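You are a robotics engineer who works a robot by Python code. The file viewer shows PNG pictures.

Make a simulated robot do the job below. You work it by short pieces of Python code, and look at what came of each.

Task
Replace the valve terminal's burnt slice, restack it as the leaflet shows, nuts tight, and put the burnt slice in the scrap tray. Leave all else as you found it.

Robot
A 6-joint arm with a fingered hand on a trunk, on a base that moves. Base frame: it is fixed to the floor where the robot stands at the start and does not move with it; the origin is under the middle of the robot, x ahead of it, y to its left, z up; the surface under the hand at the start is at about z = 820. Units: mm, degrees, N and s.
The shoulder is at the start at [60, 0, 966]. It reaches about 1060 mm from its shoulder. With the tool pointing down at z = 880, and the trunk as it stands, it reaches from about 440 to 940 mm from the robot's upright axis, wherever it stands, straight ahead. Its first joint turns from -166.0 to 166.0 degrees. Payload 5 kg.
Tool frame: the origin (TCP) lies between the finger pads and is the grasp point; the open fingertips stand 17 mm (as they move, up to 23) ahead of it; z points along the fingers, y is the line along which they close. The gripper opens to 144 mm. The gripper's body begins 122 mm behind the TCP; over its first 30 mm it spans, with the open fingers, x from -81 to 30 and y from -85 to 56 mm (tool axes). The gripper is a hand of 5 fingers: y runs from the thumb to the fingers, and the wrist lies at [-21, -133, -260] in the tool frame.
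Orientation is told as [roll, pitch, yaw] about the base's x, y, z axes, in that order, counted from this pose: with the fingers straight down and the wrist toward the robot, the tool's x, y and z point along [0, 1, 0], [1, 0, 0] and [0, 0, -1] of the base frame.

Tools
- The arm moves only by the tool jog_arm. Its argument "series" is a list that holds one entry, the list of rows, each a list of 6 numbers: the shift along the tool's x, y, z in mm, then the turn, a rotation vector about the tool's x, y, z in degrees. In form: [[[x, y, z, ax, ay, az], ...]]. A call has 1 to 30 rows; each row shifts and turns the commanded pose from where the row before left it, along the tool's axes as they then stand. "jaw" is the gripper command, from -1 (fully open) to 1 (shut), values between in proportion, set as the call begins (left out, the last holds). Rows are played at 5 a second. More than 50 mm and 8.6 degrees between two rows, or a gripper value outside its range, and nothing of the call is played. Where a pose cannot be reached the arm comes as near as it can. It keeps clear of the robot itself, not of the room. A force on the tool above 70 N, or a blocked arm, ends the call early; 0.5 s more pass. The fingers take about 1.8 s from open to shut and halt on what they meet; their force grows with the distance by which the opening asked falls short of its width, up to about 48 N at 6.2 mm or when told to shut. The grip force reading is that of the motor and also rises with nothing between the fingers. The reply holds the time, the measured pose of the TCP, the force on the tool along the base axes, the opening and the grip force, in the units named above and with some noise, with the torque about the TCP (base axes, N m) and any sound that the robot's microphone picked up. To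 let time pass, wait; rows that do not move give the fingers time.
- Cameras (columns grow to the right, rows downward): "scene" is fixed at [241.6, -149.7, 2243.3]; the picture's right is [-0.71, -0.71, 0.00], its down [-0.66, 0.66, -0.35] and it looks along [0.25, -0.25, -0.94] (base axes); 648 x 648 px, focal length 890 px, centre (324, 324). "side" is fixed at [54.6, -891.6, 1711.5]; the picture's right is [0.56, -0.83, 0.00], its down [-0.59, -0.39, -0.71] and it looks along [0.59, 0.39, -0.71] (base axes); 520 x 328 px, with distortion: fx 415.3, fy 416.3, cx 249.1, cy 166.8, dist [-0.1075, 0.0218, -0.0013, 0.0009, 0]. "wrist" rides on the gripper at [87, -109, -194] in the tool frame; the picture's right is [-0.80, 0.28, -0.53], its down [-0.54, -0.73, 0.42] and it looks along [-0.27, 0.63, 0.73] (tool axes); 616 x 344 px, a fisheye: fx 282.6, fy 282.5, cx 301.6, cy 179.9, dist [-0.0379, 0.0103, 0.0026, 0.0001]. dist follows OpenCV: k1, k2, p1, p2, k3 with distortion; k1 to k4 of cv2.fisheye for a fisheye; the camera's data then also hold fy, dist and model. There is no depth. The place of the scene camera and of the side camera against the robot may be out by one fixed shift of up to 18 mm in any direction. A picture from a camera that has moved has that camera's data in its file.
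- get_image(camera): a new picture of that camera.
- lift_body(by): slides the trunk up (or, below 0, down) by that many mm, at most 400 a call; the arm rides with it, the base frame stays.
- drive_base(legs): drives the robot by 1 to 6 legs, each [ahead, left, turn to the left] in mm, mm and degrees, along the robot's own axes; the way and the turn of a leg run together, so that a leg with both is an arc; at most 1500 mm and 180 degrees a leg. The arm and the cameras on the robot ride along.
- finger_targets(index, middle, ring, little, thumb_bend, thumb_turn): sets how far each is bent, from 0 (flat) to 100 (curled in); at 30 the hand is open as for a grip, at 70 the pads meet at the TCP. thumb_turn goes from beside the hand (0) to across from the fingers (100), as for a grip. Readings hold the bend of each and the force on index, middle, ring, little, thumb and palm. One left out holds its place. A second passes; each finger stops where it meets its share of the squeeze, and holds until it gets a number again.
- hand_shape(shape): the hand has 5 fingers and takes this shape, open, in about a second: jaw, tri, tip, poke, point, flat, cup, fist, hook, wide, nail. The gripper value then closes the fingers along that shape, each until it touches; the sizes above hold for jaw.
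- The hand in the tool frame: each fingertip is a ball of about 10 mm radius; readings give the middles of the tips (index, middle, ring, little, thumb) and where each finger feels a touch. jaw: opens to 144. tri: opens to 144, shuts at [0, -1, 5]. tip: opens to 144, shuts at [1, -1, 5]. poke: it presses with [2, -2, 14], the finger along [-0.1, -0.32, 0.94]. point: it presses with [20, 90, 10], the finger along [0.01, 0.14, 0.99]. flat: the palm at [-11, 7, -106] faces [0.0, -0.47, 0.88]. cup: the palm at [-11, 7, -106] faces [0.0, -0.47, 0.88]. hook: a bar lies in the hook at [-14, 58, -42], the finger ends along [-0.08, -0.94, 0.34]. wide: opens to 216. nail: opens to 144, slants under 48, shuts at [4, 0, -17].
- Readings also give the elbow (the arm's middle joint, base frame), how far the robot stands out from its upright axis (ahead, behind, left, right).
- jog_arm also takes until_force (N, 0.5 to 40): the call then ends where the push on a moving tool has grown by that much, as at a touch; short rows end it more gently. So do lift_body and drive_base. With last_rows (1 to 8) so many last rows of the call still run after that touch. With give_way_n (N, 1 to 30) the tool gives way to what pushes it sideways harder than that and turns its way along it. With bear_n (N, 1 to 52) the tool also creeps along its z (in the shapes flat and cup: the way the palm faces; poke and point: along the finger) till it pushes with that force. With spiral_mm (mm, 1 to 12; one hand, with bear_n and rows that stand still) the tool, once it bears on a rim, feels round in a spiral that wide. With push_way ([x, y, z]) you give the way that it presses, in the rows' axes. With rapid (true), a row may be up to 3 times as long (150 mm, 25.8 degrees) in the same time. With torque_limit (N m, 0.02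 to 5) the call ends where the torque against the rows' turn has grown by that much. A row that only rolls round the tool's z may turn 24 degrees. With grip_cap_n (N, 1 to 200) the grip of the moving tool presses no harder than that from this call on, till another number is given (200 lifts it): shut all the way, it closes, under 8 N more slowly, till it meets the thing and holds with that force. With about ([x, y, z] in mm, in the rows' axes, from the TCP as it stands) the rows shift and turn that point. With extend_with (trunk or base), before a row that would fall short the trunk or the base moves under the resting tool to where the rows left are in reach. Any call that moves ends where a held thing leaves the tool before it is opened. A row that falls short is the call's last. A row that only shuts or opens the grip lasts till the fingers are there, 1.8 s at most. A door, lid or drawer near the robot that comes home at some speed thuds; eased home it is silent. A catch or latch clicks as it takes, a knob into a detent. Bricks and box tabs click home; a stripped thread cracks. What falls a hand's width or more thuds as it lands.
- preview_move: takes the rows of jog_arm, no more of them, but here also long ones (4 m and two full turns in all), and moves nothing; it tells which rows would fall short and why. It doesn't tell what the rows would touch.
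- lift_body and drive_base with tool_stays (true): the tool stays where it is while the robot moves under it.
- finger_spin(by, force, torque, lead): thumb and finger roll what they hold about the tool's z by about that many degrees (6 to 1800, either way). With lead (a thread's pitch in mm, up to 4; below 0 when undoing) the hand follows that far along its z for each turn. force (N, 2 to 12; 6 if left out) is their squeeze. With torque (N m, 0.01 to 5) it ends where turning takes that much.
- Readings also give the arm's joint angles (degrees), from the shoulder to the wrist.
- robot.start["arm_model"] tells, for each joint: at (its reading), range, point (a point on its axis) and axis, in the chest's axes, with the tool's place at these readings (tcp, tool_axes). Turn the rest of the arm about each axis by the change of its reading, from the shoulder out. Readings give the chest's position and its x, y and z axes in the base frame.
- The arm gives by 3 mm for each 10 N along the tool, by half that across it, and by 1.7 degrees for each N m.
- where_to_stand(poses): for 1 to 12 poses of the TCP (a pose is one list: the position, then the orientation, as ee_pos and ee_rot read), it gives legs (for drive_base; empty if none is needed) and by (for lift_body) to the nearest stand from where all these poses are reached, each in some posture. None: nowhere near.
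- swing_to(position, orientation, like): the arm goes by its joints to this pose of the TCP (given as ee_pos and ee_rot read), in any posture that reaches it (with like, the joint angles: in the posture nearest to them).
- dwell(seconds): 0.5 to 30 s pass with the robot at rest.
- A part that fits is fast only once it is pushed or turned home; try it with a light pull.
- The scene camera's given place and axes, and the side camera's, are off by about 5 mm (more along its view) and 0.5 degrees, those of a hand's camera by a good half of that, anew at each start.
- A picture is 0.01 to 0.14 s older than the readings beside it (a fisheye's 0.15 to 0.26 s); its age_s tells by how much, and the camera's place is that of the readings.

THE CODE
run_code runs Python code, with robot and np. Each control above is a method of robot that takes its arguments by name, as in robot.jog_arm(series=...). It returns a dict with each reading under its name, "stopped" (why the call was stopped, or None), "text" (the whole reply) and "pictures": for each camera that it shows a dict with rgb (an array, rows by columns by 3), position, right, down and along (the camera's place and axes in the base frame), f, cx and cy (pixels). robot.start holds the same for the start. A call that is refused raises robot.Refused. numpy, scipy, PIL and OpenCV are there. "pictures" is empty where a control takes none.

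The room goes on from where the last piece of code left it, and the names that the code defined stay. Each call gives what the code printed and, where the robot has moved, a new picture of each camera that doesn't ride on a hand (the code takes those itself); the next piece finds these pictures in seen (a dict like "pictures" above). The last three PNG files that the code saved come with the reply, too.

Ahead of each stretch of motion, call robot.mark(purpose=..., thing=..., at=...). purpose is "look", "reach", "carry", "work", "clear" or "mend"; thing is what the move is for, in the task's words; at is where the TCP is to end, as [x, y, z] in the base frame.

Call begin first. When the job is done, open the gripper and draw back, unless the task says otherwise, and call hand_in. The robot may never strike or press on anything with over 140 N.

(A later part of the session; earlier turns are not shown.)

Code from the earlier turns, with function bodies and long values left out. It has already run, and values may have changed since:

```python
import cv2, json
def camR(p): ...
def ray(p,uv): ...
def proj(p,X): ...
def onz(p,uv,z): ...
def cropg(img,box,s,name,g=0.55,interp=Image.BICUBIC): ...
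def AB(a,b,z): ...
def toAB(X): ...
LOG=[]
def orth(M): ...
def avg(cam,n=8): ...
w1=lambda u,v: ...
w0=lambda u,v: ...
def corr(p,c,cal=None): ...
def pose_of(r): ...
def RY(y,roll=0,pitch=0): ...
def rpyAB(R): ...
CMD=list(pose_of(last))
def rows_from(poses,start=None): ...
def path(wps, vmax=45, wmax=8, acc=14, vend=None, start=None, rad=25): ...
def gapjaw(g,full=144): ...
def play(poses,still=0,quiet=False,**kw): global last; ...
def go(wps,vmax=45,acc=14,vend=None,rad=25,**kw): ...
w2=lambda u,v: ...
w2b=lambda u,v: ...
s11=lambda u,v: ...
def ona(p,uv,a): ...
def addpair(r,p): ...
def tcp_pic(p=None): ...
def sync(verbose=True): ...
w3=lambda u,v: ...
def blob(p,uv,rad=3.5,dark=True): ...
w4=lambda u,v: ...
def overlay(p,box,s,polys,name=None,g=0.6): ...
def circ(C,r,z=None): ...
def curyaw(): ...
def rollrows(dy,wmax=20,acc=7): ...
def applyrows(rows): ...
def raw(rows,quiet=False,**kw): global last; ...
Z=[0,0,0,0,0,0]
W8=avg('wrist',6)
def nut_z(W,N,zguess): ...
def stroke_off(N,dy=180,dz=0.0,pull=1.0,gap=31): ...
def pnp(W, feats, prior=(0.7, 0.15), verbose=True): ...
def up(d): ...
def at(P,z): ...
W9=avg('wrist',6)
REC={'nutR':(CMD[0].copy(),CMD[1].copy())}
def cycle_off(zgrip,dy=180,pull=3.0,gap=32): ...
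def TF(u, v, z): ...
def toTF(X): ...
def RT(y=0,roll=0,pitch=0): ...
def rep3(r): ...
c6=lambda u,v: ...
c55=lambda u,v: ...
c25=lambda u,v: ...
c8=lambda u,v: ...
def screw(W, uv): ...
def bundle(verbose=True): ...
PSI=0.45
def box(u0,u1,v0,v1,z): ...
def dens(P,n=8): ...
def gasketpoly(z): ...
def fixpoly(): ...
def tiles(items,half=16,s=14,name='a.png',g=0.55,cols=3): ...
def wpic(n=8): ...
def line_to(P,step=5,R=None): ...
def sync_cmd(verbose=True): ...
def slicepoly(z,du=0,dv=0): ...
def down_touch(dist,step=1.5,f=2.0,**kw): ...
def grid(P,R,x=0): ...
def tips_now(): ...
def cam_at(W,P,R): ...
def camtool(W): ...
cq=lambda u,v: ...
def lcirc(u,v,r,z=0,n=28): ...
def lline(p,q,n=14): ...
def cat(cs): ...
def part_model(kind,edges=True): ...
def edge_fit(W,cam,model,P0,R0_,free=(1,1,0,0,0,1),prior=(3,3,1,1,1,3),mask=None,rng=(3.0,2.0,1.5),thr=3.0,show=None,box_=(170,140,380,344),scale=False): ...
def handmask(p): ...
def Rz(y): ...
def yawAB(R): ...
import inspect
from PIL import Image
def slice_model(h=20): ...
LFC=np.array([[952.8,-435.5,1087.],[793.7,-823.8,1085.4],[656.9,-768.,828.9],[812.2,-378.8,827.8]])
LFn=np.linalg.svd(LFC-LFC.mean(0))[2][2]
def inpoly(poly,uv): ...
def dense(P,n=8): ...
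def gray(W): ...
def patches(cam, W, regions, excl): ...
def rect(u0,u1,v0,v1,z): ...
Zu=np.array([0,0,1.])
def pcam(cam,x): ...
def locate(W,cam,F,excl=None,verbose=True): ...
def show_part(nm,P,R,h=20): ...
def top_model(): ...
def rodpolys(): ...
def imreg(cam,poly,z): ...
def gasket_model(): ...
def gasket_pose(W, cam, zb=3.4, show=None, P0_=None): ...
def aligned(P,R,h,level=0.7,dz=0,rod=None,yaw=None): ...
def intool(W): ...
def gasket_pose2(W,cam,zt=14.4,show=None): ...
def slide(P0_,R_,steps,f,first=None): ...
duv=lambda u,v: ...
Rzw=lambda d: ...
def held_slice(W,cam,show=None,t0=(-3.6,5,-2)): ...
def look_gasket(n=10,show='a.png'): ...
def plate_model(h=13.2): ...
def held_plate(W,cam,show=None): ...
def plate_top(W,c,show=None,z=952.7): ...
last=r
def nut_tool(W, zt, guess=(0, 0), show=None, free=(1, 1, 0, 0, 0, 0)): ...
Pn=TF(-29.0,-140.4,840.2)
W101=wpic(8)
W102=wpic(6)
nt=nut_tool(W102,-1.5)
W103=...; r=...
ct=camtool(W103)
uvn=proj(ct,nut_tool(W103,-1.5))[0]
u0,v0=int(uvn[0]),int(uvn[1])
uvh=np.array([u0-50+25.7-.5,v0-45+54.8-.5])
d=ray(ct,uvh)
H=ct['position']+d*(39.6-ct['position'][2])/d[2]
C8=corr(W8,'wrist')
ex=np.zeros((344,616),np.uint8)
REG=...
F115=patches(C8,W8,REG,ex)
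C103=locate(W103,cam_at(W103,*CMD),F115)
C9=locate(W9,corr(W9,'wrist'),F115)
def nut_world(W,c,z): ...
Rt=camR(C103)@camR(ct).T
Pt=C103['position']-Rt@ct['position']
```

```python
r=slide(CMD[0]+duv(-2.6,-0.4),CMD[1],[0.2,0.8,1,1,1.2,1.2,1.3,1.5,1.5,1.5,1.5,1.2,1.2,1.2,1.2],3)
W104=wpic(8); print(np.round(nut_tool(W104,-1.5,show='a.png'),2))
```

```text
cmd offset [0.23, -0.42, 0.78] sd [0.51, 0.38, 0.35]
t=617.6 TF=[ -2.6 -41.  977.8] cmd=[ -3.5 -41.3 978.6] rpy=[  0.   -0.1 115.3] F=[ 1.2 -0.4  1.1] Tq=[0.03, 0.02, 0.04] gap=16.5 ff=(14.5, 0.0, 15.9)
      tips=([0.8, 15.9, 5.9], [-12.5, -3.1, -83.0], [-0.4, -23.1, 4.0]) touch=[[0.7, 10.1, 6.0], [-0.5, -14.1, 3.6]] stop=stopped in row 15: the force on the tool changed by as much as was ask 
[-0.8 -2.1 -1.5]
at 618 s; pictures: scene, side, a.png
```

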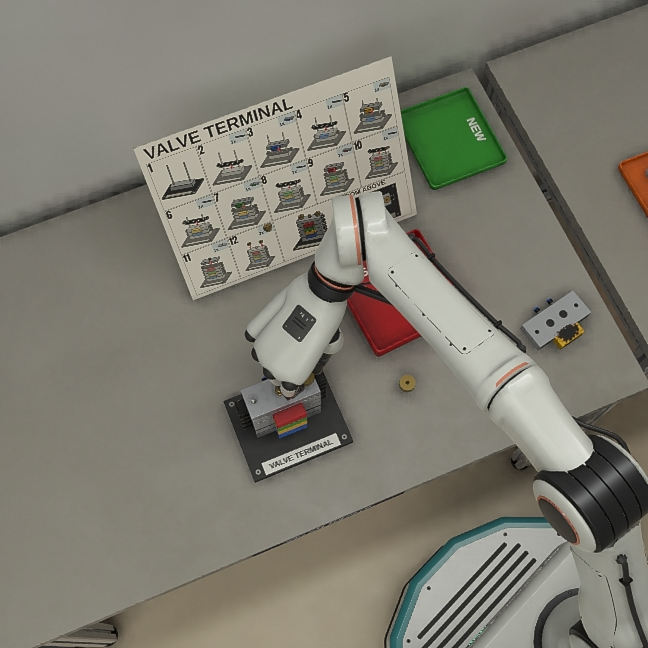

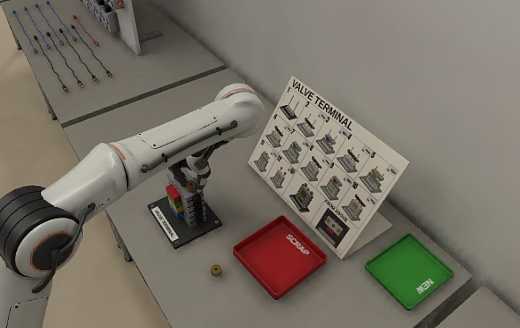

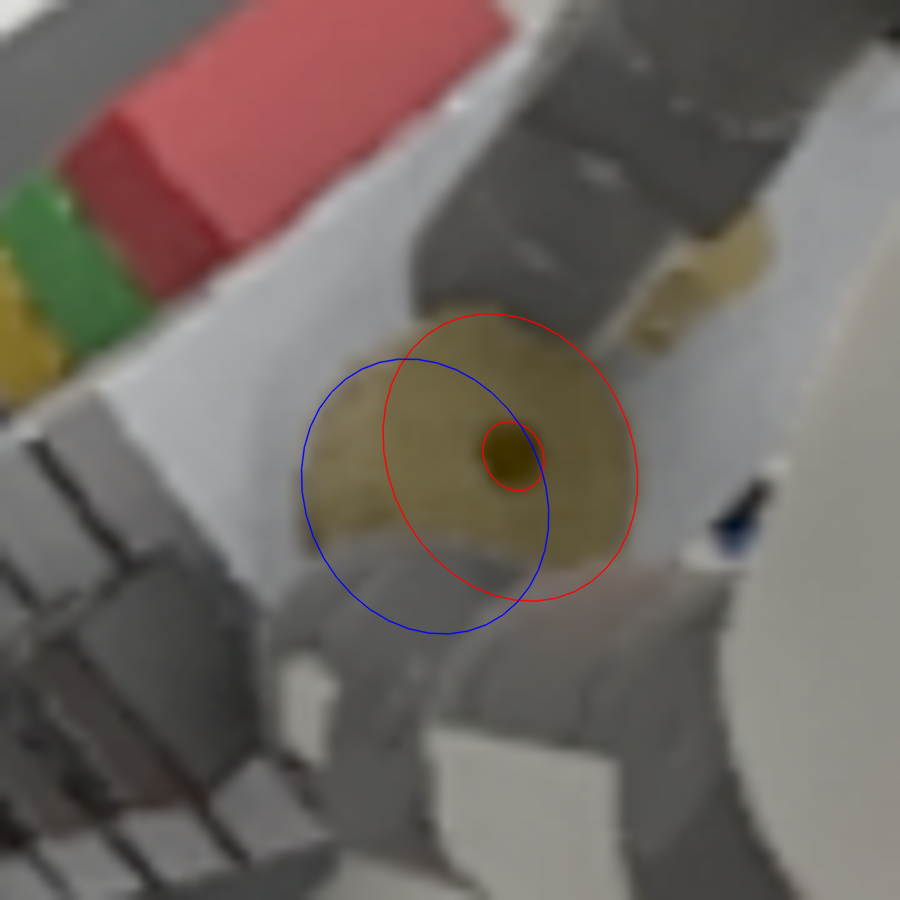

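```python
robot.mark(purpose='work',thing='nut',at=TF(0,-42,974).tolist())
def ease(total,vmax,acc):
    n=1
    while True:
        v=np.array([min(vmax,acc*(i+1),acc*(n-i)) for i in range(n)],float)
        if v.sum()>=total: return np.cumsum(v)/v.sum()
        n+=1
def first_stroke(y0,y1,nt,rod0,rod1,z0,z1):
    poses=[]
    for s in ease(abs(y1-y0),8.3,3):
        R_=RT(y0+(y1-y0)*s); c=np.array(rod0)+(np.array(rod1)-rod0)*s
        poses.append((TF(c[0],c[1],z0+(z1-z0)*s)-R_@np.r_[nt[0],nt[1],0],R_))
    return poses
poses=first_stroke(115,-65,(-0.6,-1.8),(-1.5,-42.6),(0,-42),977.3,976.5); print(len(poses),toTF(poses[0][0]),toTF(poses[-1][0]))
r=raw(rows_from(poses)+[Z,Z],torque_limit=0.18,quiet=True); rep3(r)
W105=wpic(8); print(np.round(nut_tool(W105,-1.5,show='a.png'),2))
```

```text
24 [ -2.7 -41.1 977.3] [  1.3 -43.4 976.5]
t=622.8 TF=[  3.2 -43.9 976.9] cmd=[  1.3 -43.4 976.5] rpy=[  0.2  -0.1 -64.7] F=[ 0.3 -2.4  1.9] Tq=[-0.06, -0.06, 0.01] gap=16.5 ff=(16.9, 0.1, 14.2)
      tips=([1.7, 17.3, 6.7], [-12.5, -3.1, -83.0], [0.2, -21.7, 4.1]) touch=[[1.0, 9.7, 5.8], [0.0, -13.9, 4.1]] stop= 
[-0.1 -1.8 -1.5]
at 623 s; pictures: scene, side, a.png
```

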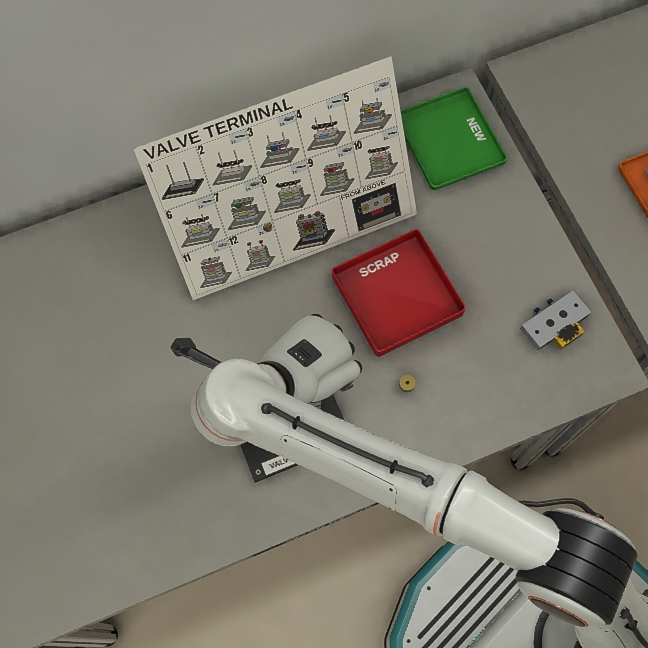

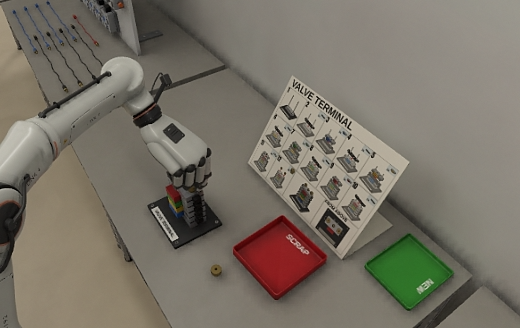

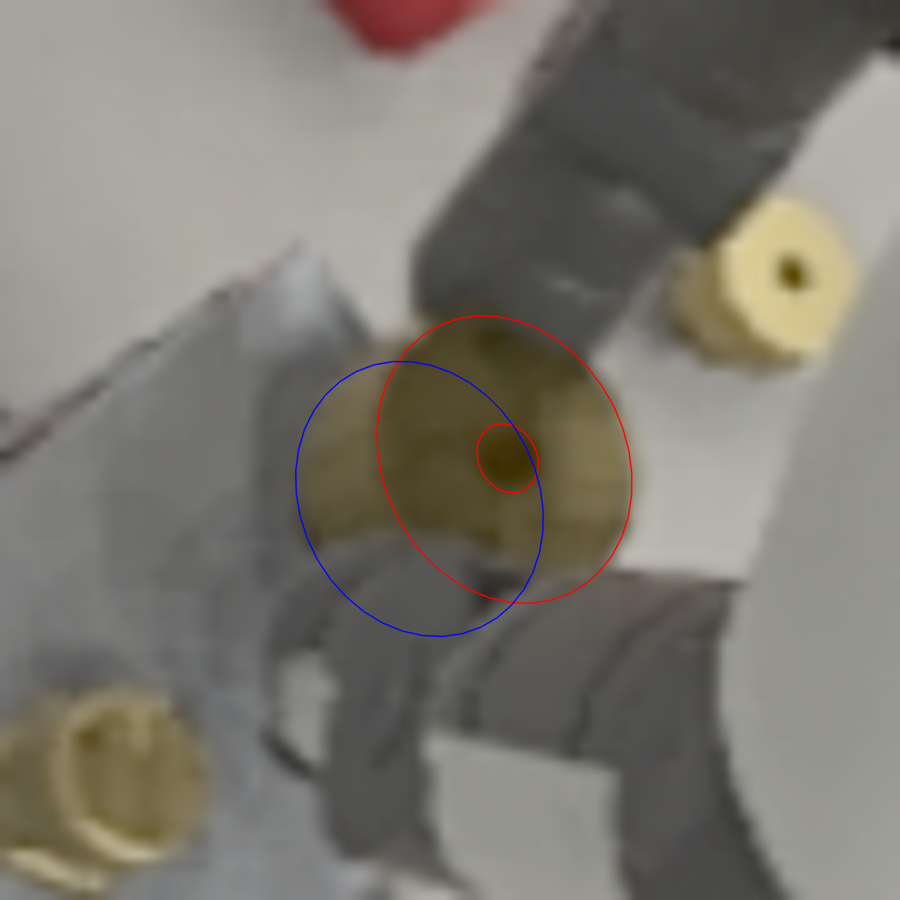

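```python
r=raw([[0,0,-2,0,0,0],[0,0,-1.7,0,0,0],Z,Z,Z],quiet=True); rep3(r)
```

```text
t=623.9 TF=[  1.6 -43.6 977.8] cmd=[  1.3 -43.4 980.2] rpy=[ -0.1  -0.3 -64.6] F=[ 2.3 -2.9 -4.3] Tq=[-0.07, -0.04, 0.02] gap=16.5 ff=(16.5, 0.0, 12.6)
      tips=([1.7, 17.3, 6.7], [-12.5, -3.1, -83.0], [1.3, -22.9, 3.5]) touch=[[1.2, 10.1, 6.1], [1.7, -14.7, 3.6]] stop=
at 624 s; pictures: scene, side
```

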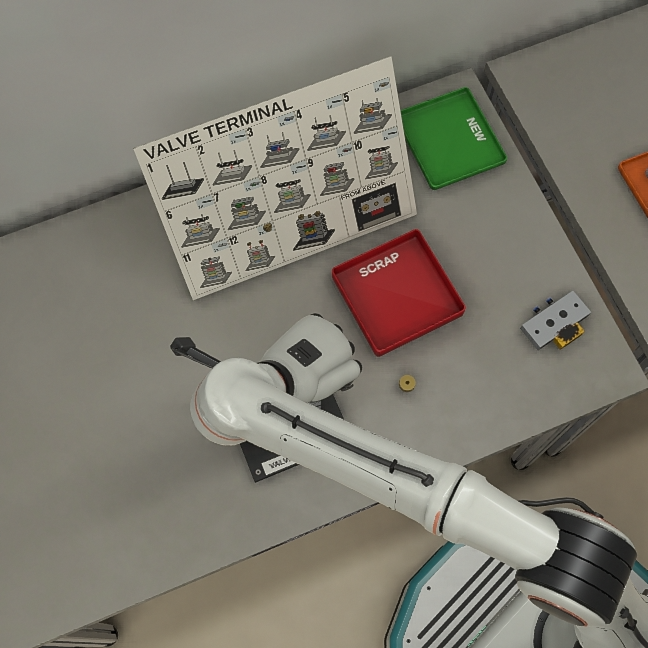

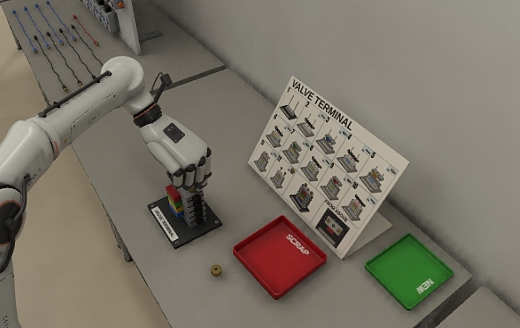

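```python
def cycle_on(c,z,y0,y1,tl=0.13,cap=15,gap=29,wmax=20):
    y=float(rpyAB(CMD[1])[2])-PSI
    r1=raw([Z]+rows_from([(TF(c[0],c[1],z),RT(y))])+rollrows(y0-y,wmax=24,acc=9),jaw=gapjaw(gap),quiet=True)
    P,R=pose_of(r1); print(' back',r1['time'],np.round(toTF(P),1),r1['finger_gap'],r1['finger forces'][0],r1['finger forces'][4],np.round(toAB(r1['force']),1),r1['stopped'])
    if r1['stopped']: return r1
    P0_=CMD[0].copy()
    r=raw([Z]+rollrows(y1-y0,wmax=wmax,acc=8),jaw=1,grip_cap_n=cap,torque_limit=tl,quiet=True)
    if r['stopped']: CMD[:]=[P0_,RT(float(rpyAB(CMD[1])[2])-PSI)]
    P,R=pose_of(r); print('turn',r['time'],np.round(toTF(P),1),'yaw',rpyAB(R)[2].round(1),r['finger_gap'],r['fingertips'][0],r['fingertips'][4],r['finger forces'][0],r['finger forces'][4],np.round(toAB(r['force']),1),'Tz',r['wrist_torque'][2],r['stopped'],[l for l in r['text'].split('\n') if 'sound' in l or 'hear' in l])
    return r
def nut_top(N,zg,n=5):
    w=wpic(n); ct=camtool(w); P=nut_tool(w,-1); return np.round(P[:2],1)
cR=(-0.3,-42.4)
for i,z in enumerate((977.6,977.1,976.6)):
    r=cycle_on(cR,z,115,-65); print('   nut in tool',nut_top(0,0))
    if r['stopped']: break
```

```text
back 629.2 [ -1.  -41.3 976.9] 29.8 0.0 0.0 [-0.7  0.3 -0.6] None
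turn 633.2 [ -0.7 -41.7 976.4] yaw -64.9 19.6 [0.5, 18.5, 6.1] [0.0, -20.0, 3.8] 13.5 13.1 [-0.2 -0.4  1. ] Tz 0.01 None []
   nut in tool [0.9 0.2]
 back 637.7 [ -0.7 -40.8 976.9] 27.6 0.1 0.1 [ 0.8  0.9 -1.2] None
turn 641.7 [  0.  -42.7 976.6] yaw -64.7 16.3 [1.0, 19.4, 6.9] [-0.4, -20.0, 4.2] 16.3 13.0 [ 0.6 -3.4 -0.9] Tz 0.0 None []
   nut in tool [ 1.1 -0.3]
 back 646.1 [  1.4 -41.6 977.5] 28.4 0.0 0.1 [ 0.4 -1.   0.4] None
turn 650.0 [ -0.  -43.  977.1] yaw -64.7 18.1 [1.2, 18.3, 6.2] [-0.1, -20.4, 4.4] 15.0 12.5 [-0.8 -3.7 -0.1] Tz 0.02 None []
   nut in tool [ 1.6 -0.6]
at 650 s; pictures: scene, side
```

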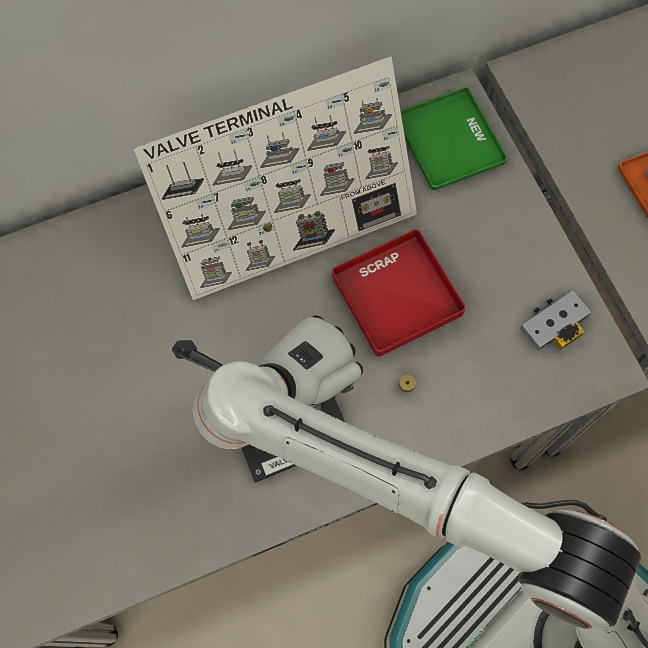

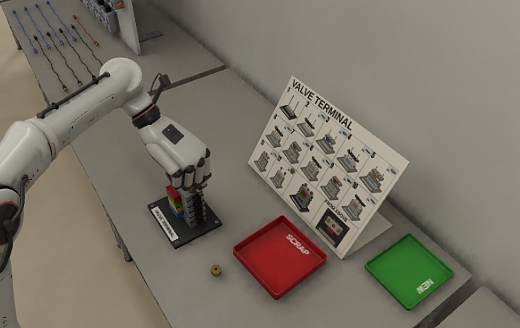

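```python
W106=wpic(12)
Cm65=cam_at(W105,*W105['cmd'])
ex=np.zeros((344,616),np.uint8)
cropg(W106['rgb'],(0,0,616,344),2,'a.png')
o=Image.new('RGB',(1400,770))
o.paste(cropg(W105['rgb'],(235,190,335,300),7,None),(0,0)); o.paste(cropg(W106['rgb'],(235,190,335,300),7,None),(700,0)); o.save('b.png')
```

```text
at 650 s; pictures: a.png, b.png
```

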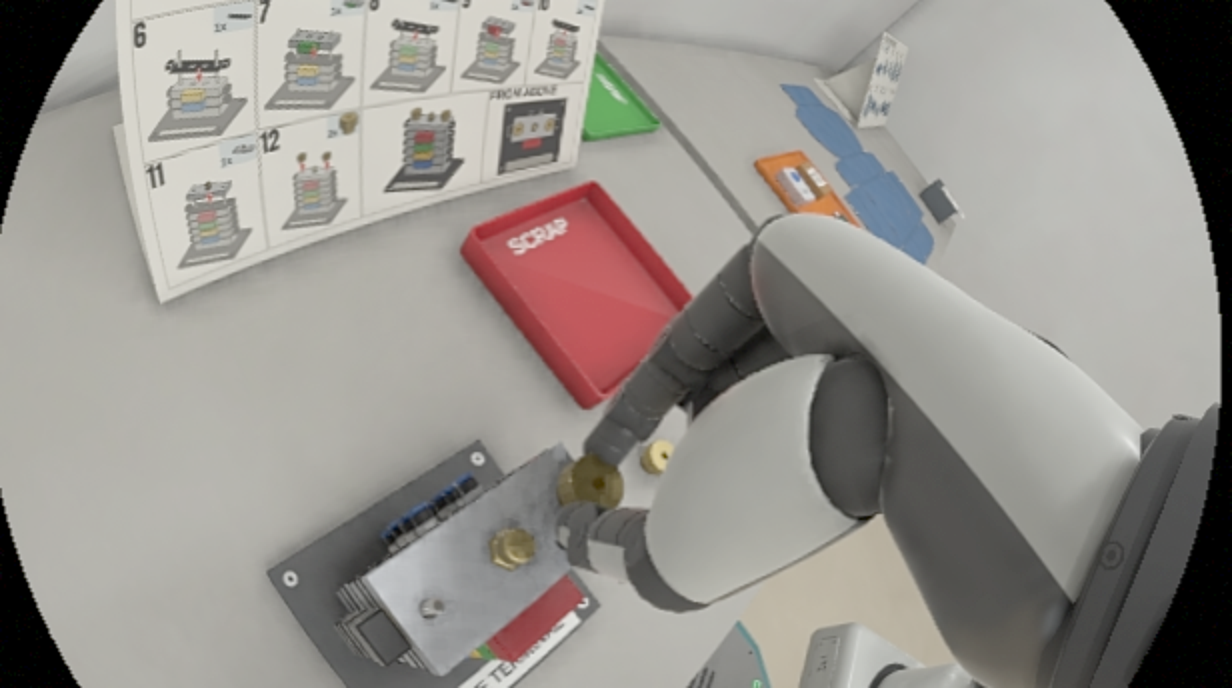

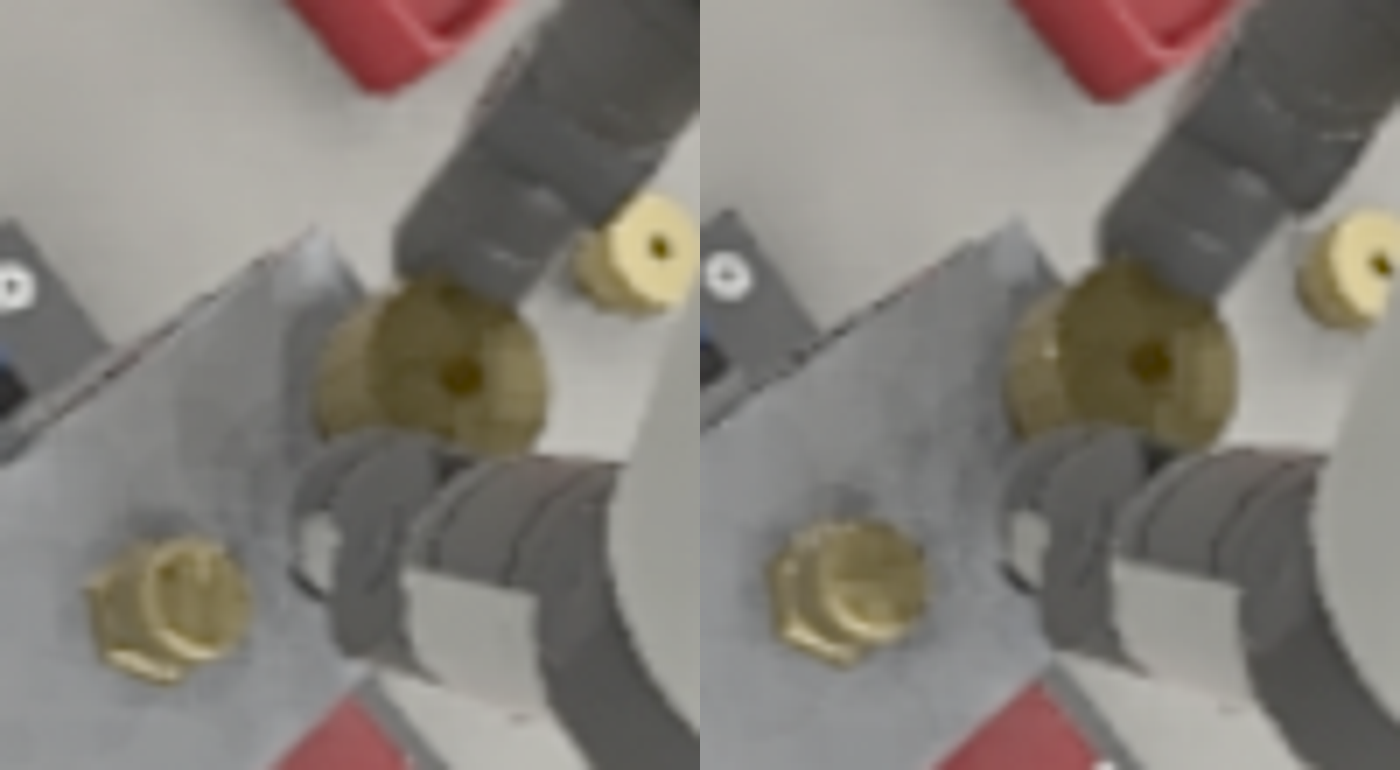

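```python
ex=np.zeros((344,616),np.uint8)
cv2.fillPoly(ex,[np.array([(272,222),(300,185),(340,135),(385,100),(430,100),(616,200),(616,344),(300,344),(300,298),(270,280)])],255)
REG=[(list(LFC),LFC.mean(0),LFn),(rect(36,55,-86,86,832.5),TF(0,0,832.5),Zu),(rect(-88,-55,-70,20,832.5),TF(0,0,832.5),Zu),imreg(Cm65,[(226,122),(298,86),(348,150),(292,208)],835),imreg(Cm65,[(372,76),(392,38),(430,40),(480,100),(440,112)],825)]
Fm65=patches(Cm65,W105,REG,ex); print(len(Fm65))
def ray_axis(c,uv,N):
    d=ray(c,uv); p=c['position']; t=((N[:2]-p[:2])@d[:2])/(d[:2]@d[:2]); X=p+d*t; return round(float(X[2]),2),round(float(np.cross(d[:2]/np.linalg.norm(d[:2]),N[:2]-p[:2])),2)
uv5=proj(camtool(W105),nut_tool(W105,-1))[0]; NRm=onz(Cm65,uv5,979.0); print(toTF(NRm))
def nut_height(W,F=None,N=None):
    c=locate(W,cam_at(W,*W['cmd']),F or Fm65); uv=proj(camtool(W),nut_tool(W,-1))[0]; return ray_axis(c,uv,NRm if N is None else N)
print(nut_height(W105),nut_height(W106))
```

```text
80
[  0.7 -41.1 979. ]
locate n 80 med 0.0 dP [0.0, 0.0] 0.0 dR [0.0, 0.0, 0.0] sd [0.08, 0.06, 0.12, 0.01, 0.03, 0.01]
locate n 1 med 0.0 dP [-0.23, -0.01] -0.0 dR [-0.0, 0.03, -0.36] sd [2.99, 3.0, 2.96, 0.26, 0.66, 0.13]
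(979.0, -0.0) (977.87, 0.22)
at 650 s; pictures: none, as the robot has not moved
```

```python
src=inspect.getsource(locate).replace("((4,0.5),(1,0.1))","((9,1.0),(2,0.25),(0.8,0.1))").replace("def locate","def locate2").replace("x[3:]/0.7","x[3:]/1.5"); exec(src)
def nut_height(W,F=None,N=None):
    c=locate2(W,cam_at(W,*W['cmd']),F or Fm65); uv=proj(camtool(W),nut_tool(W,-1))[0]; return ray_axis(c,uv,NRm if N is None else N)
print(nut_height(W106), rpyAB(W105['read'][1]), rpyAB(W106['read'][1]), rpyAB(W106['cmd'][1]))
```

```text
locate n 73 med 0.1 dP [-2.08, -0.38] -0.26 dR [0.56, -0.19, 2.56] sd [0.11, 0.08, 0.24, 0.03, 0.04, 0.01]
(977.68, -0.05) [  0.2  -0.1 -64.7] [  0.2   0.  -64.7] [  0.    0.  -64.6]
at 650 s; pictures: none, as the robot has not moved
```

```python
cR=(-0.3,-42.7)
for i,z in enumerate((976.0,975.5,975.0,974.6,974.3,974.0)):
    r=cycle_on(cR,z,115,-65); w=wpic(6); print('   nut top',nut_height(w) if not r['stopped'] else '')
    if r['stopped'] or abs(r['wrist_torque'][2])>0.1: break
```

```text
back 654.5 [  0.1 -42.4 977.2] 31.3 0.1 0.1 [ 0.1 -0.8 -0.7] None
turn 658.5 [  0.2 -42.5 976.9] yaw -64.9 20.9 [0.4, 19.4, 4.8] [0.2, -20.7, 3.7] 14.4 11.8 [ 0.2 -2.6 -0.7] Tz 0.06 None []
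locate n 76 med 0.08 dP [-1.12, 0.55] 0.05 dR [0.45, -0.16, 1.32] sd [0.11, 0.08, 0.18, 0.02, 0.04, 0.01]
   nut top (976.99, -0.01)
 back 662.8 [ -1.1 -42.  977.7] 25.9 0.1 0.0 [-0.4  0.4  0. ] None
turn 666.5 [ -1.2 -43.  975.7] yaw -64.8 17.7 [1.3, 19.0, 5.7] [0.5, -20.2, 3.5] 16.2 13.6 [ 2.7 -1.  -0.8] Tz 0.01 None []
locate n 78 med 0.11 dP [-0.98, 0.85] -0.26 dR [0.59, -0.07, 1.31] sd [0.1, 0.08, 0.19, 0.02, 0.04, 0.01]
   nut top (976.63, -0.02)
 back 671.1 [ -0.9 -43.1 975.9] 30.1 0.0 0.0 [ 0.3 -1.3 -0.4] None
turn 675.1 [ -1.5 -42.8 975.3] yaw -64.5 19.5 [0.9, 20.7, 4.8] [0.4, -20.1, 4.1] 14.3 13.6 [-1.1 -1.5  0.2] Tz 0.08 None []
locate n 73 med 0.11 dP [-2.94, 0.86] -0.21 dR [0.45, 0.03, 2.46] sd [0.11, 0.08, 0.22, 0.02, 0.04, 0.01]
   nut top (976.19, 0.04)
 back 679.6 [ -0.3 -42.4 975.5] 31.3 0.1 0.0 [ 0.1 -0.2  1.1] None
turn 684.1 [  0.3 -40.9 974.8] yaw -64.8 20.4 [1.7, 19.0, 5.4] [-0.1, -20.2, 3.8] 13.1 12.6 [2.5 0.6 0.3] Tz 0.07 None []
locate n 76 med 0.09 dP [-0.37, 0.79] -0.62 dR [0.2, 0.18, 0.05] sd [0.1, 0.07, 0.17, 0.02, 0.04, 0.01]
   nut top (976.11, 0.15)
 back 688.7 [  0.3 -41.  975.3] 27.8 0.0 0.0 [ 0.5  1.4 -0.7] None
turn 692.9 [  0.4 -42.1 976. ] yaw -63.9 19.9 [1.2, 17.6, 4.8] [-0.4, -20.7, 4.1] 15.4 15.8 [-0.  -0.7 -0.2] Tz 0.24 stopped in row 12: the torque grew by the amount asked; the commanded pose is now the measured one []
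   nut top
at 693 s; pictures: scene, side
```

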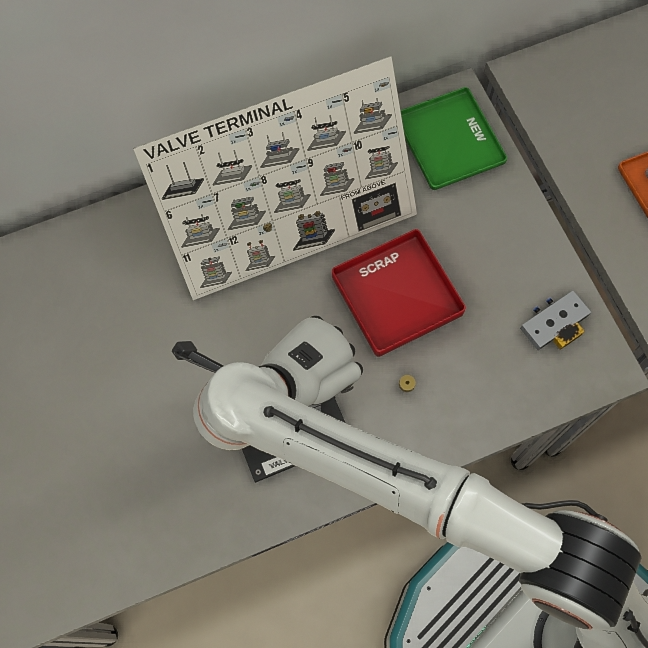

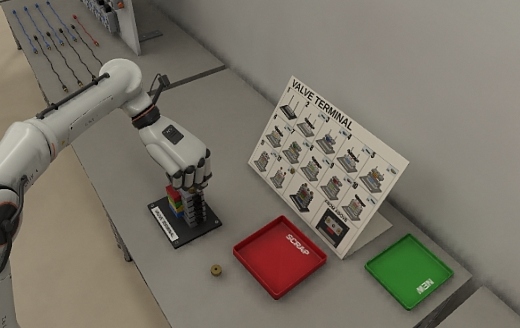

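```python
print(last['text'][-500:])
CMD[:]=pose_of(last); sync_cmd(); print(toTF(CMD[0]),rpyAB(CMD[1]))
r=robot.dwell(seconds=0.6); last=r; rep3(r)
W107=wpic(10); print(nut_height(W107))
for r_ in LOG:
    if r_['time']<62 or 129<r_['time']<135: print(r_['time'],r_['wrist_torque'],r_['text'][r_['text'].find('chest axes'):][90:600])
```

```text
]
joint angles: [-18.1, 19.3, 0.0, 83.2, -69.7, 106.6, 75.7]
elbow: [120.6, -389.3, 1285.9]
joints allow a turn about the tool's z of: [50.0, -200.0]
trunk travel left (down, up): [-375.0, 215.0]
robot x, y, heading: [-83.9, -432.2, -0.4]
stands out: [723.0, 319.0, 319.0, 319.0]
chest position: [-82.1, -434.0, 966.1]
chest axes: [[1.0, -0.0043, -0.001], [0.0043, 1.0, -0.0007], [0.001, 0.0007, 1.0]]
stopped in row 12: the torque grew by the amount asked; the commanded pose is now the measured one
cmd offset [-0.35, -0.78, -0.49] sd [0.48, 0.45, 0.41]
[  0.1 -42.9 975.5] [  0.9   0.1 -63.9]
t=693.5 TF=[  0.4 -42.1 975.9] cmd=[  0.1 -42.9 975.5] rpy=[  0.9  -0.1 -63.8] F=[-0.7  0.2 -0.1] Tq=[-0.04, -0.01, 0.24] gap=19.8 ff=(15.3, 0.0, 15.9)
      tips=([1.2, 17.6, 4.8], [-12.0, -3.2, -83.0], [-0.4, -20.7, 4.1]) touch=[[0.3, 12.0, 4.8], [1.3, -13.5, 3.8]] stop= 
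locate n 77 med 0.11 dP [-0.21, 0.4] -0.42 dR [0.05, 0.4, -0.1] sd [0.1, 0.08, 0.19, 0.02, 0.04, 0.01]
(975.79, 0.17)
6.4 [0.03, -0.02, -0.01] 
7.9 [0.03, 0.01, -0.02] 
10.2 [-0.01, 0.03, -0.03] 
11.7 [-0.02, 0.0, 0.02] 
60.3 [0.02, 0.02, 0.01] 
129.4 [-0.03, -0.02, 0.0] 
130.5 [-0.03, 0.01, 0.0] 
131.2 [-0.04, 0.0, -0.05] 
131.7 [-0.01, -0.03, -0.03] 
134.2 [-0.01, -0.03, -0.01]
at 693 s; pictures: scene, side
```

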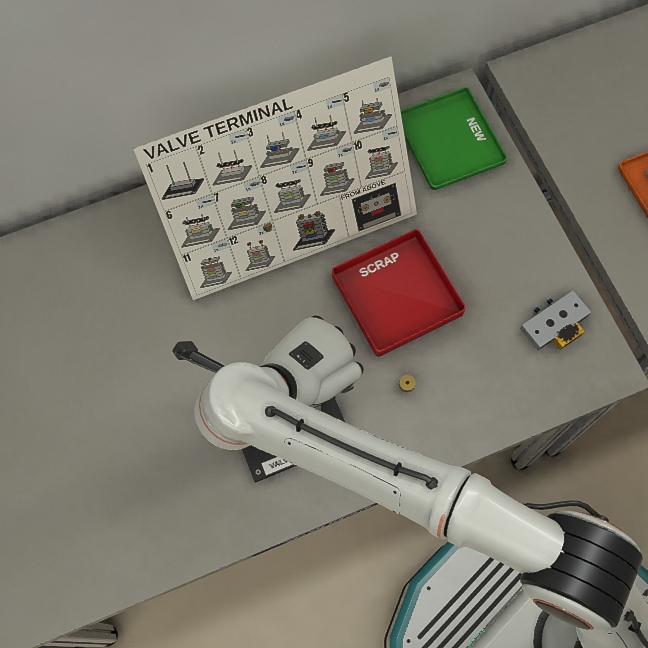

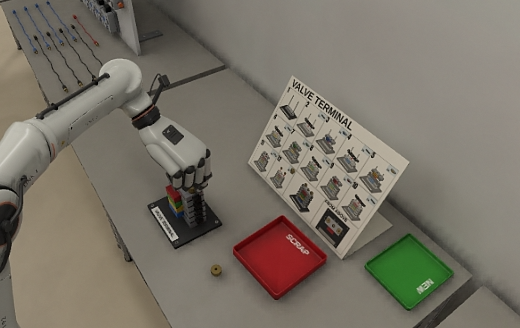

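```python
def snug(step,n,cap,target):
    for i in range(n):
        r=raw([[0,0,0,0,0,step/2],[0,0,0,0,0,step/2],Z,Z],jaw=1,grip_cap_n=cap,torque_limit=0.15,quiet=True)
        P,R=pose_of(r); ts=[r['wrist_torque'][2]]
        print(r['time'],'yaw',rpyAB(R).round(1),'Tz',ts,'ff',r['finger forces'][0],r['finger forces'][4],r['fingertips'][0],r['fingertips'][4],r['touch'][0],r['touch'][4],np.round(toAB(r.get('mean force',r['force'])),1),r['stopped'],{k:v for k,v in r.items() if 'sound' in k or 'heard' in k})
        if r['stopped'] or ts[0]>=target: break
    return r
r=snug(4,3,24,0.35)
```

```text
694.7 yaw [  0.7  -0.1 -67.7] Tz [0.29] ff 23.6 24.2 [0.6, 18.3, 6.0] [-0.4, -20.7, 4.1] [-1.7, 12.3, 5.2] [1.7, -13.1, 4.4] [ 0.6  0.2 -0.1] None {}
695.7 yaw [  0.7  -0.1 -71.8] Tz [0.31] ff 24.0 23.8 [1.2, 18.8, 6.5] [-0.7, -20.1, 4.1] [-1.4, 11.7, 6.0] [0.9, -12.3, 4.1] [-0.2 -0.8 -0.1] None {}
696.7 yaw [  0.7   0.  -75.9] Tz [0.27] ff 24.2 24.3 [1.2, 18.8, 6.5] [0.0, -20.0, 4.2] [-0.6, 12.0, 5.6] [1.0, -12.5, 4.3] [-1.9 -0.5  0.1] None {}
at 697 s; pictures: scene, side
```

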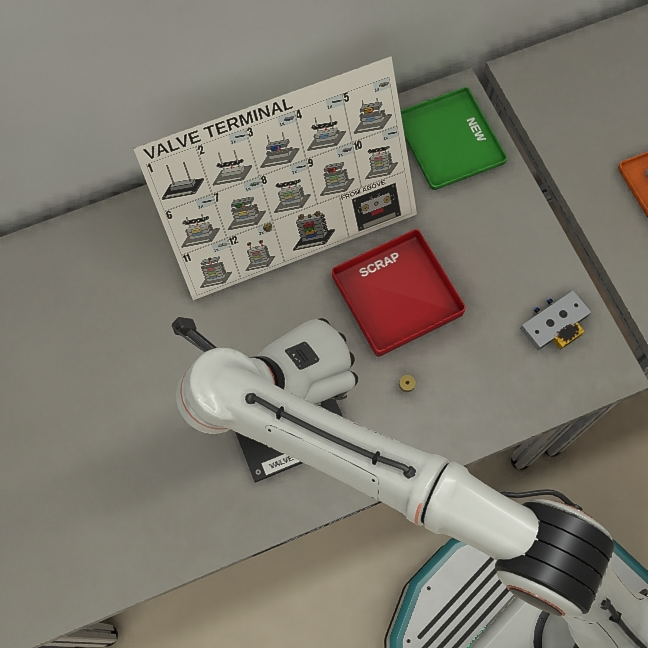

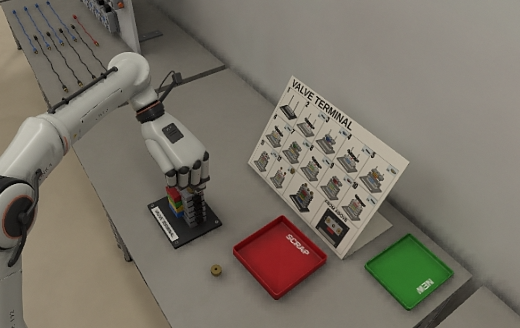

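```python
robot.mark(purpose='clear',thing='nut',at=at(CMD[0],1003).tolist())
r=raw([Z],jaw=gapjaw(27),quiet=True); rep3(r)
if r['finger forces'][0]>2 or r['finger forces'][4]>2: r=raw([Z,Z],quiet=True); rep3(r)
nl=toTF(REC['nutL'][0]+REC['nutL'][1]@np.array([-1.4,0,0])); print(nl)
Pn=TF(nl[0]+0.3,nl[1]-0.3,840.2); yn=10
y=float(rpyAB(CMD[1])[2])-PSI
poses=path([(at(CMD[0],1004),RT(y)),(TF(-28,-170,1000),RT(-15)),(at(Pn,920),RT(yn)),(at(Pn,872),RT(yn))],vmax=42,acc=7,vend=5,rad=12)
print(len(poses),[(np.round(toTF(p)).tolist(),float(rpyAB(r_)[2].round())) for p,r_ in poses])
robot.mark(purpose='reach',thing='nut',at=Pn.tolist())
r=play(poses,still=2,quiet=True); rep3(r)
W108=wpic(8); print(np.round(nut_tool(W108,r['ee_pos'][2]-842.7,show='a.png'),2))
```

```text
t=698.0 TF=[  0.3 -42.9 976.2] cmd=[  0.1 -42.9 975.5] rpy=[  0.7  -0.  -76.2] F=[-0.6 -0.5 -0.1] Tq=[-0.04, 0.03, 0.03] gap=29.2 ff=(0.0, 0.0, 0.0)
      tips=([0.0, 24.0, 4.8], [-12.0, -5.3, -78.4], [0.0, -24.2, 3.3]) touch=[] stop= 
[ -35.6 -202.7  843.4]
18 [([0.0, -43.0, 982.0], -76.0), ([0.0, -43.0, 996.0], -76.0), ([-1.0, -48.0, 1004.0], -73.0), ([-3.0, -59.0, 1003.0], -68.0), ([-7.0, -73.0, 1003.0], -61.0), ([-10.0, -89.0, 1003.0], -54.0), ([-14.0, -106.0, 1002.0], -46.0), ([-17.0, -122.0, 1002.0], -38.0), ([-21.0, -139.0, 1001.0], -30.0), ([-25.0, -155.0, 1000.0], -22.0), ([-28.0, -171.0, 997.0], -14.0), ([-31.0, -181.0, 972.0], -6.0), ([-33.0, -191.0, 948.0], 2.0), ([-35.0, -200.0, 928.0], 8.0), ([-35.0, -203.0, 908.0], 10.0), ([-35.0, -203.0, 889.0], 10.0), ([-35.0, -203.0, 877.0], 10.0), ([-35.0, -203.0, 872.0], 10.0)]
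t=703.0 TF=[ -36.2 -203.6  873.8] cmd=[ -35.3 -203.   872. ] rpy=[-0.2  0.2 10. ] F=[-0.1  0.   0.1] Tq=[-0.0, 0.01, -0.01] gap=29.0 ff=(0.1, 0.1, 0.1)
      tips=([0.2, 23.0, 4.9], [-13.0, -5.1, -67.2], [0.0, -24.2, 3.3]) touch=[] stop= 
[ 1.5  1.4 31.1]
at 703 s; pictures: scene, side, a.png
```

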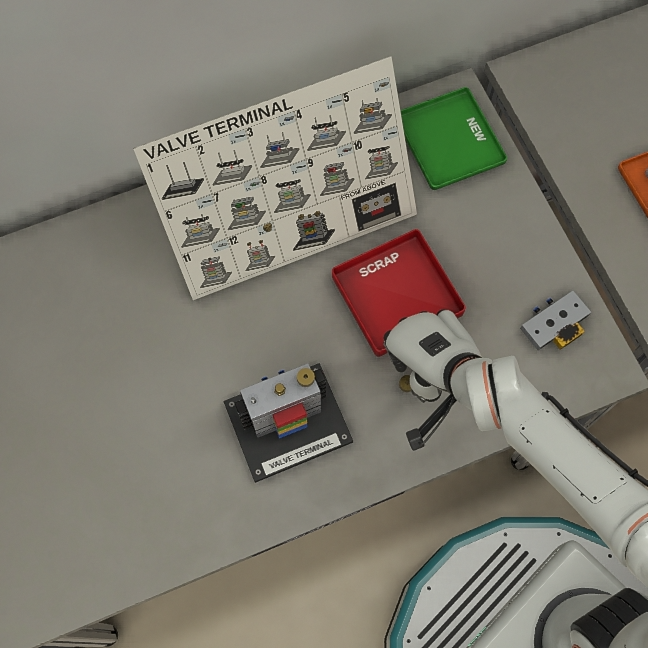

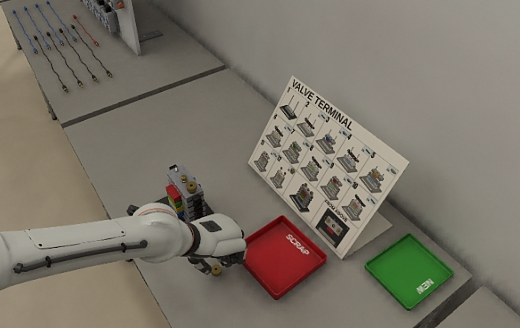

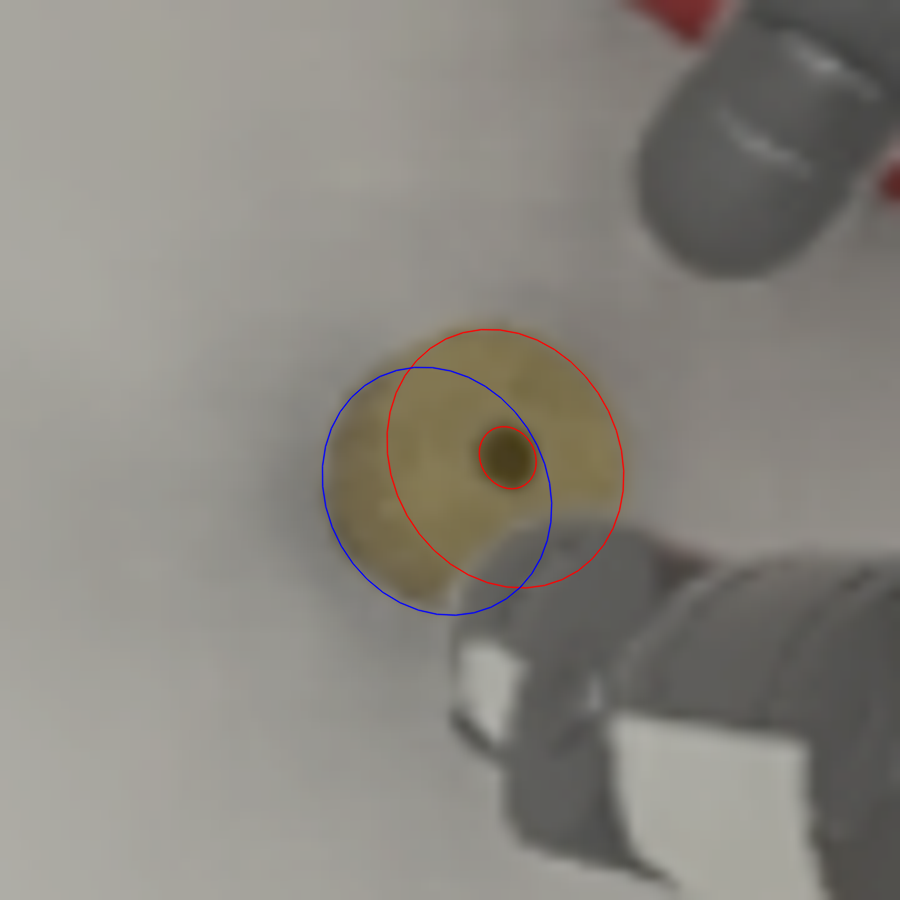

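```python
Pn=TF(-34.9,-202.2,840.2)
robot.mark(purpose='reach',thing='nut',at=Pn.tolist())
r=play(path([(Pn,RT(yn))],vmax=7,acc=2.5,vend=1.5),still=1,quiet=True,jaw=gapjaw(42)); rep3(r)
W109=wpic(6); nt=nut_tool(W109,-1.5); print(np.round(nt,2))
if abs(nt[0])<2 and abs(nt[1])<3:
    r=raw([Z],jaw=1,grip_cap_n=15,quiet=True); rep3(r)
    if r['finger forces'][4]<9: r=raw([Z,Z],quiet=True); rep3(r)
    W110=wpic(6); nt=nut_tool(W110,-1.5); print(np.round(nt,2))
    if r['finger forces'][4]>9 and 15<r['finger_gap']<27 and abs(nt[0])<2.5:
        Ph=TF(-0.8,41.9,992)-RT(68)@np.r_[nt[:2],0]
        robot.mark(purpose='carry',thing='nut',at=at(Ph,978).tolist())
        poses=path([(CMD[0]+[0,0,70],RT(14)),(TF(-26,-125,1012),RT(35)),(at(Ph,1008),RT(66)),(Ph,RT(68))],vmax=42,acc=10,vend=3,rad=25)
        print(len(poses),[(np.round(toTF(p)).tolist(),float(rpyAB(r_)[2].round())) for p,r_ in poses])
        r=play(poses,still=4,quiet=True); rep3(r)
        W111=wpic(12); print(np.round(nut_tool(W111,-1.5,show='a.png'),2))
        cropg(W111['rgb'],(0,0,616,344),2,'b.png'); cropg(W111['rgb'],(250,215,320,275),14,'c.png')
```

```text
t=704.7 TF=[ -36.5 -203.9  841.8] cmd=[ -34.9 -202.2  840.2] rpy=[-0.2  0.2 10. ] F=[-0.   0.3  0.1] Tq=[-0.01, 0.02, 0.02] gap=44.4 ff=(0.0, 0.0, 0.0)
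      tips=([0.5, 30.3, 5.0], [-13.0, -5.1, -67.2], [0.4, -32.3, 4.1]) touch=[] stop= 
[ 0.4  0.4 -1.5]
t=706.6 TF=[ -36.6 -204.1  841.9] cmd=[ -34.9 -202.2  840.2] rpy=[-0.2  0.2 10. ] F=[ 0.2 -0.1 -0.1] Tq=[-0.01, -0.0, -0.02] gap=19.6 ff=(12.9, 0.0, 12.8)
      tips=([1.4, 18.2, 6.3], [-11.4, -5.4, -75.2], [0.2, -22.2, 3.4]) touch=[[1.8, 11.1, 6.3], [-0.4, -13.0, 4.1]] stop= 
[ 0.9 -0.9 -1.5]
14 [([-35.0, -202.0, 849.0], 11.0), ([-35.0, -202.0, 867.0], 12.0), ([-35.0, -202.0, 894.0], 14.0), ([-33.0, -190.0, 926.0], 18.0), ([-31.0, -167.0, 957.0], 24.0), ([-28.0, -144.0, 987.0], 30.0), ([-25.0, -117.0, 1009.0], 37.0), ([-19.0, -81.0, 1011.0], 44.0), ([-13.0, -44.0, 1010.0], 51.0), ([-7.0, -6.0, 1009.0], 57.0), ([-3.0, 23.0, 1008.0], 63.0), ([0.0, 41.0, 1005.0], 67.0), ([0.0, 42.0, 995.0], 68.0), ([0.0, 42.0, 992.0], 68.0)]
t=711.0 TF=[  1.8  43.8 991.8] cmd=[  0.3  42.4 992. ] rpy=[-0.   0.3 68.2] F=[ 0.   0.  -0.5] Tq=[-0.01, -0.05, -0.06] gap=19.2 ff=(13.3, 0.0, 13.2)
      tips=([1.3, 18.2, 4.8], [-12.9, -3.7, -82.6], [0.2, -22.2, 3.4]) touch=[[0.9, 11.3, 4.8], [-0.1, -14.5, 4.2]] stop= 
[ 1.1 -1.6 -1.5]
at 711 s; pictures: scene, side, a.png, b.png, c.png
```

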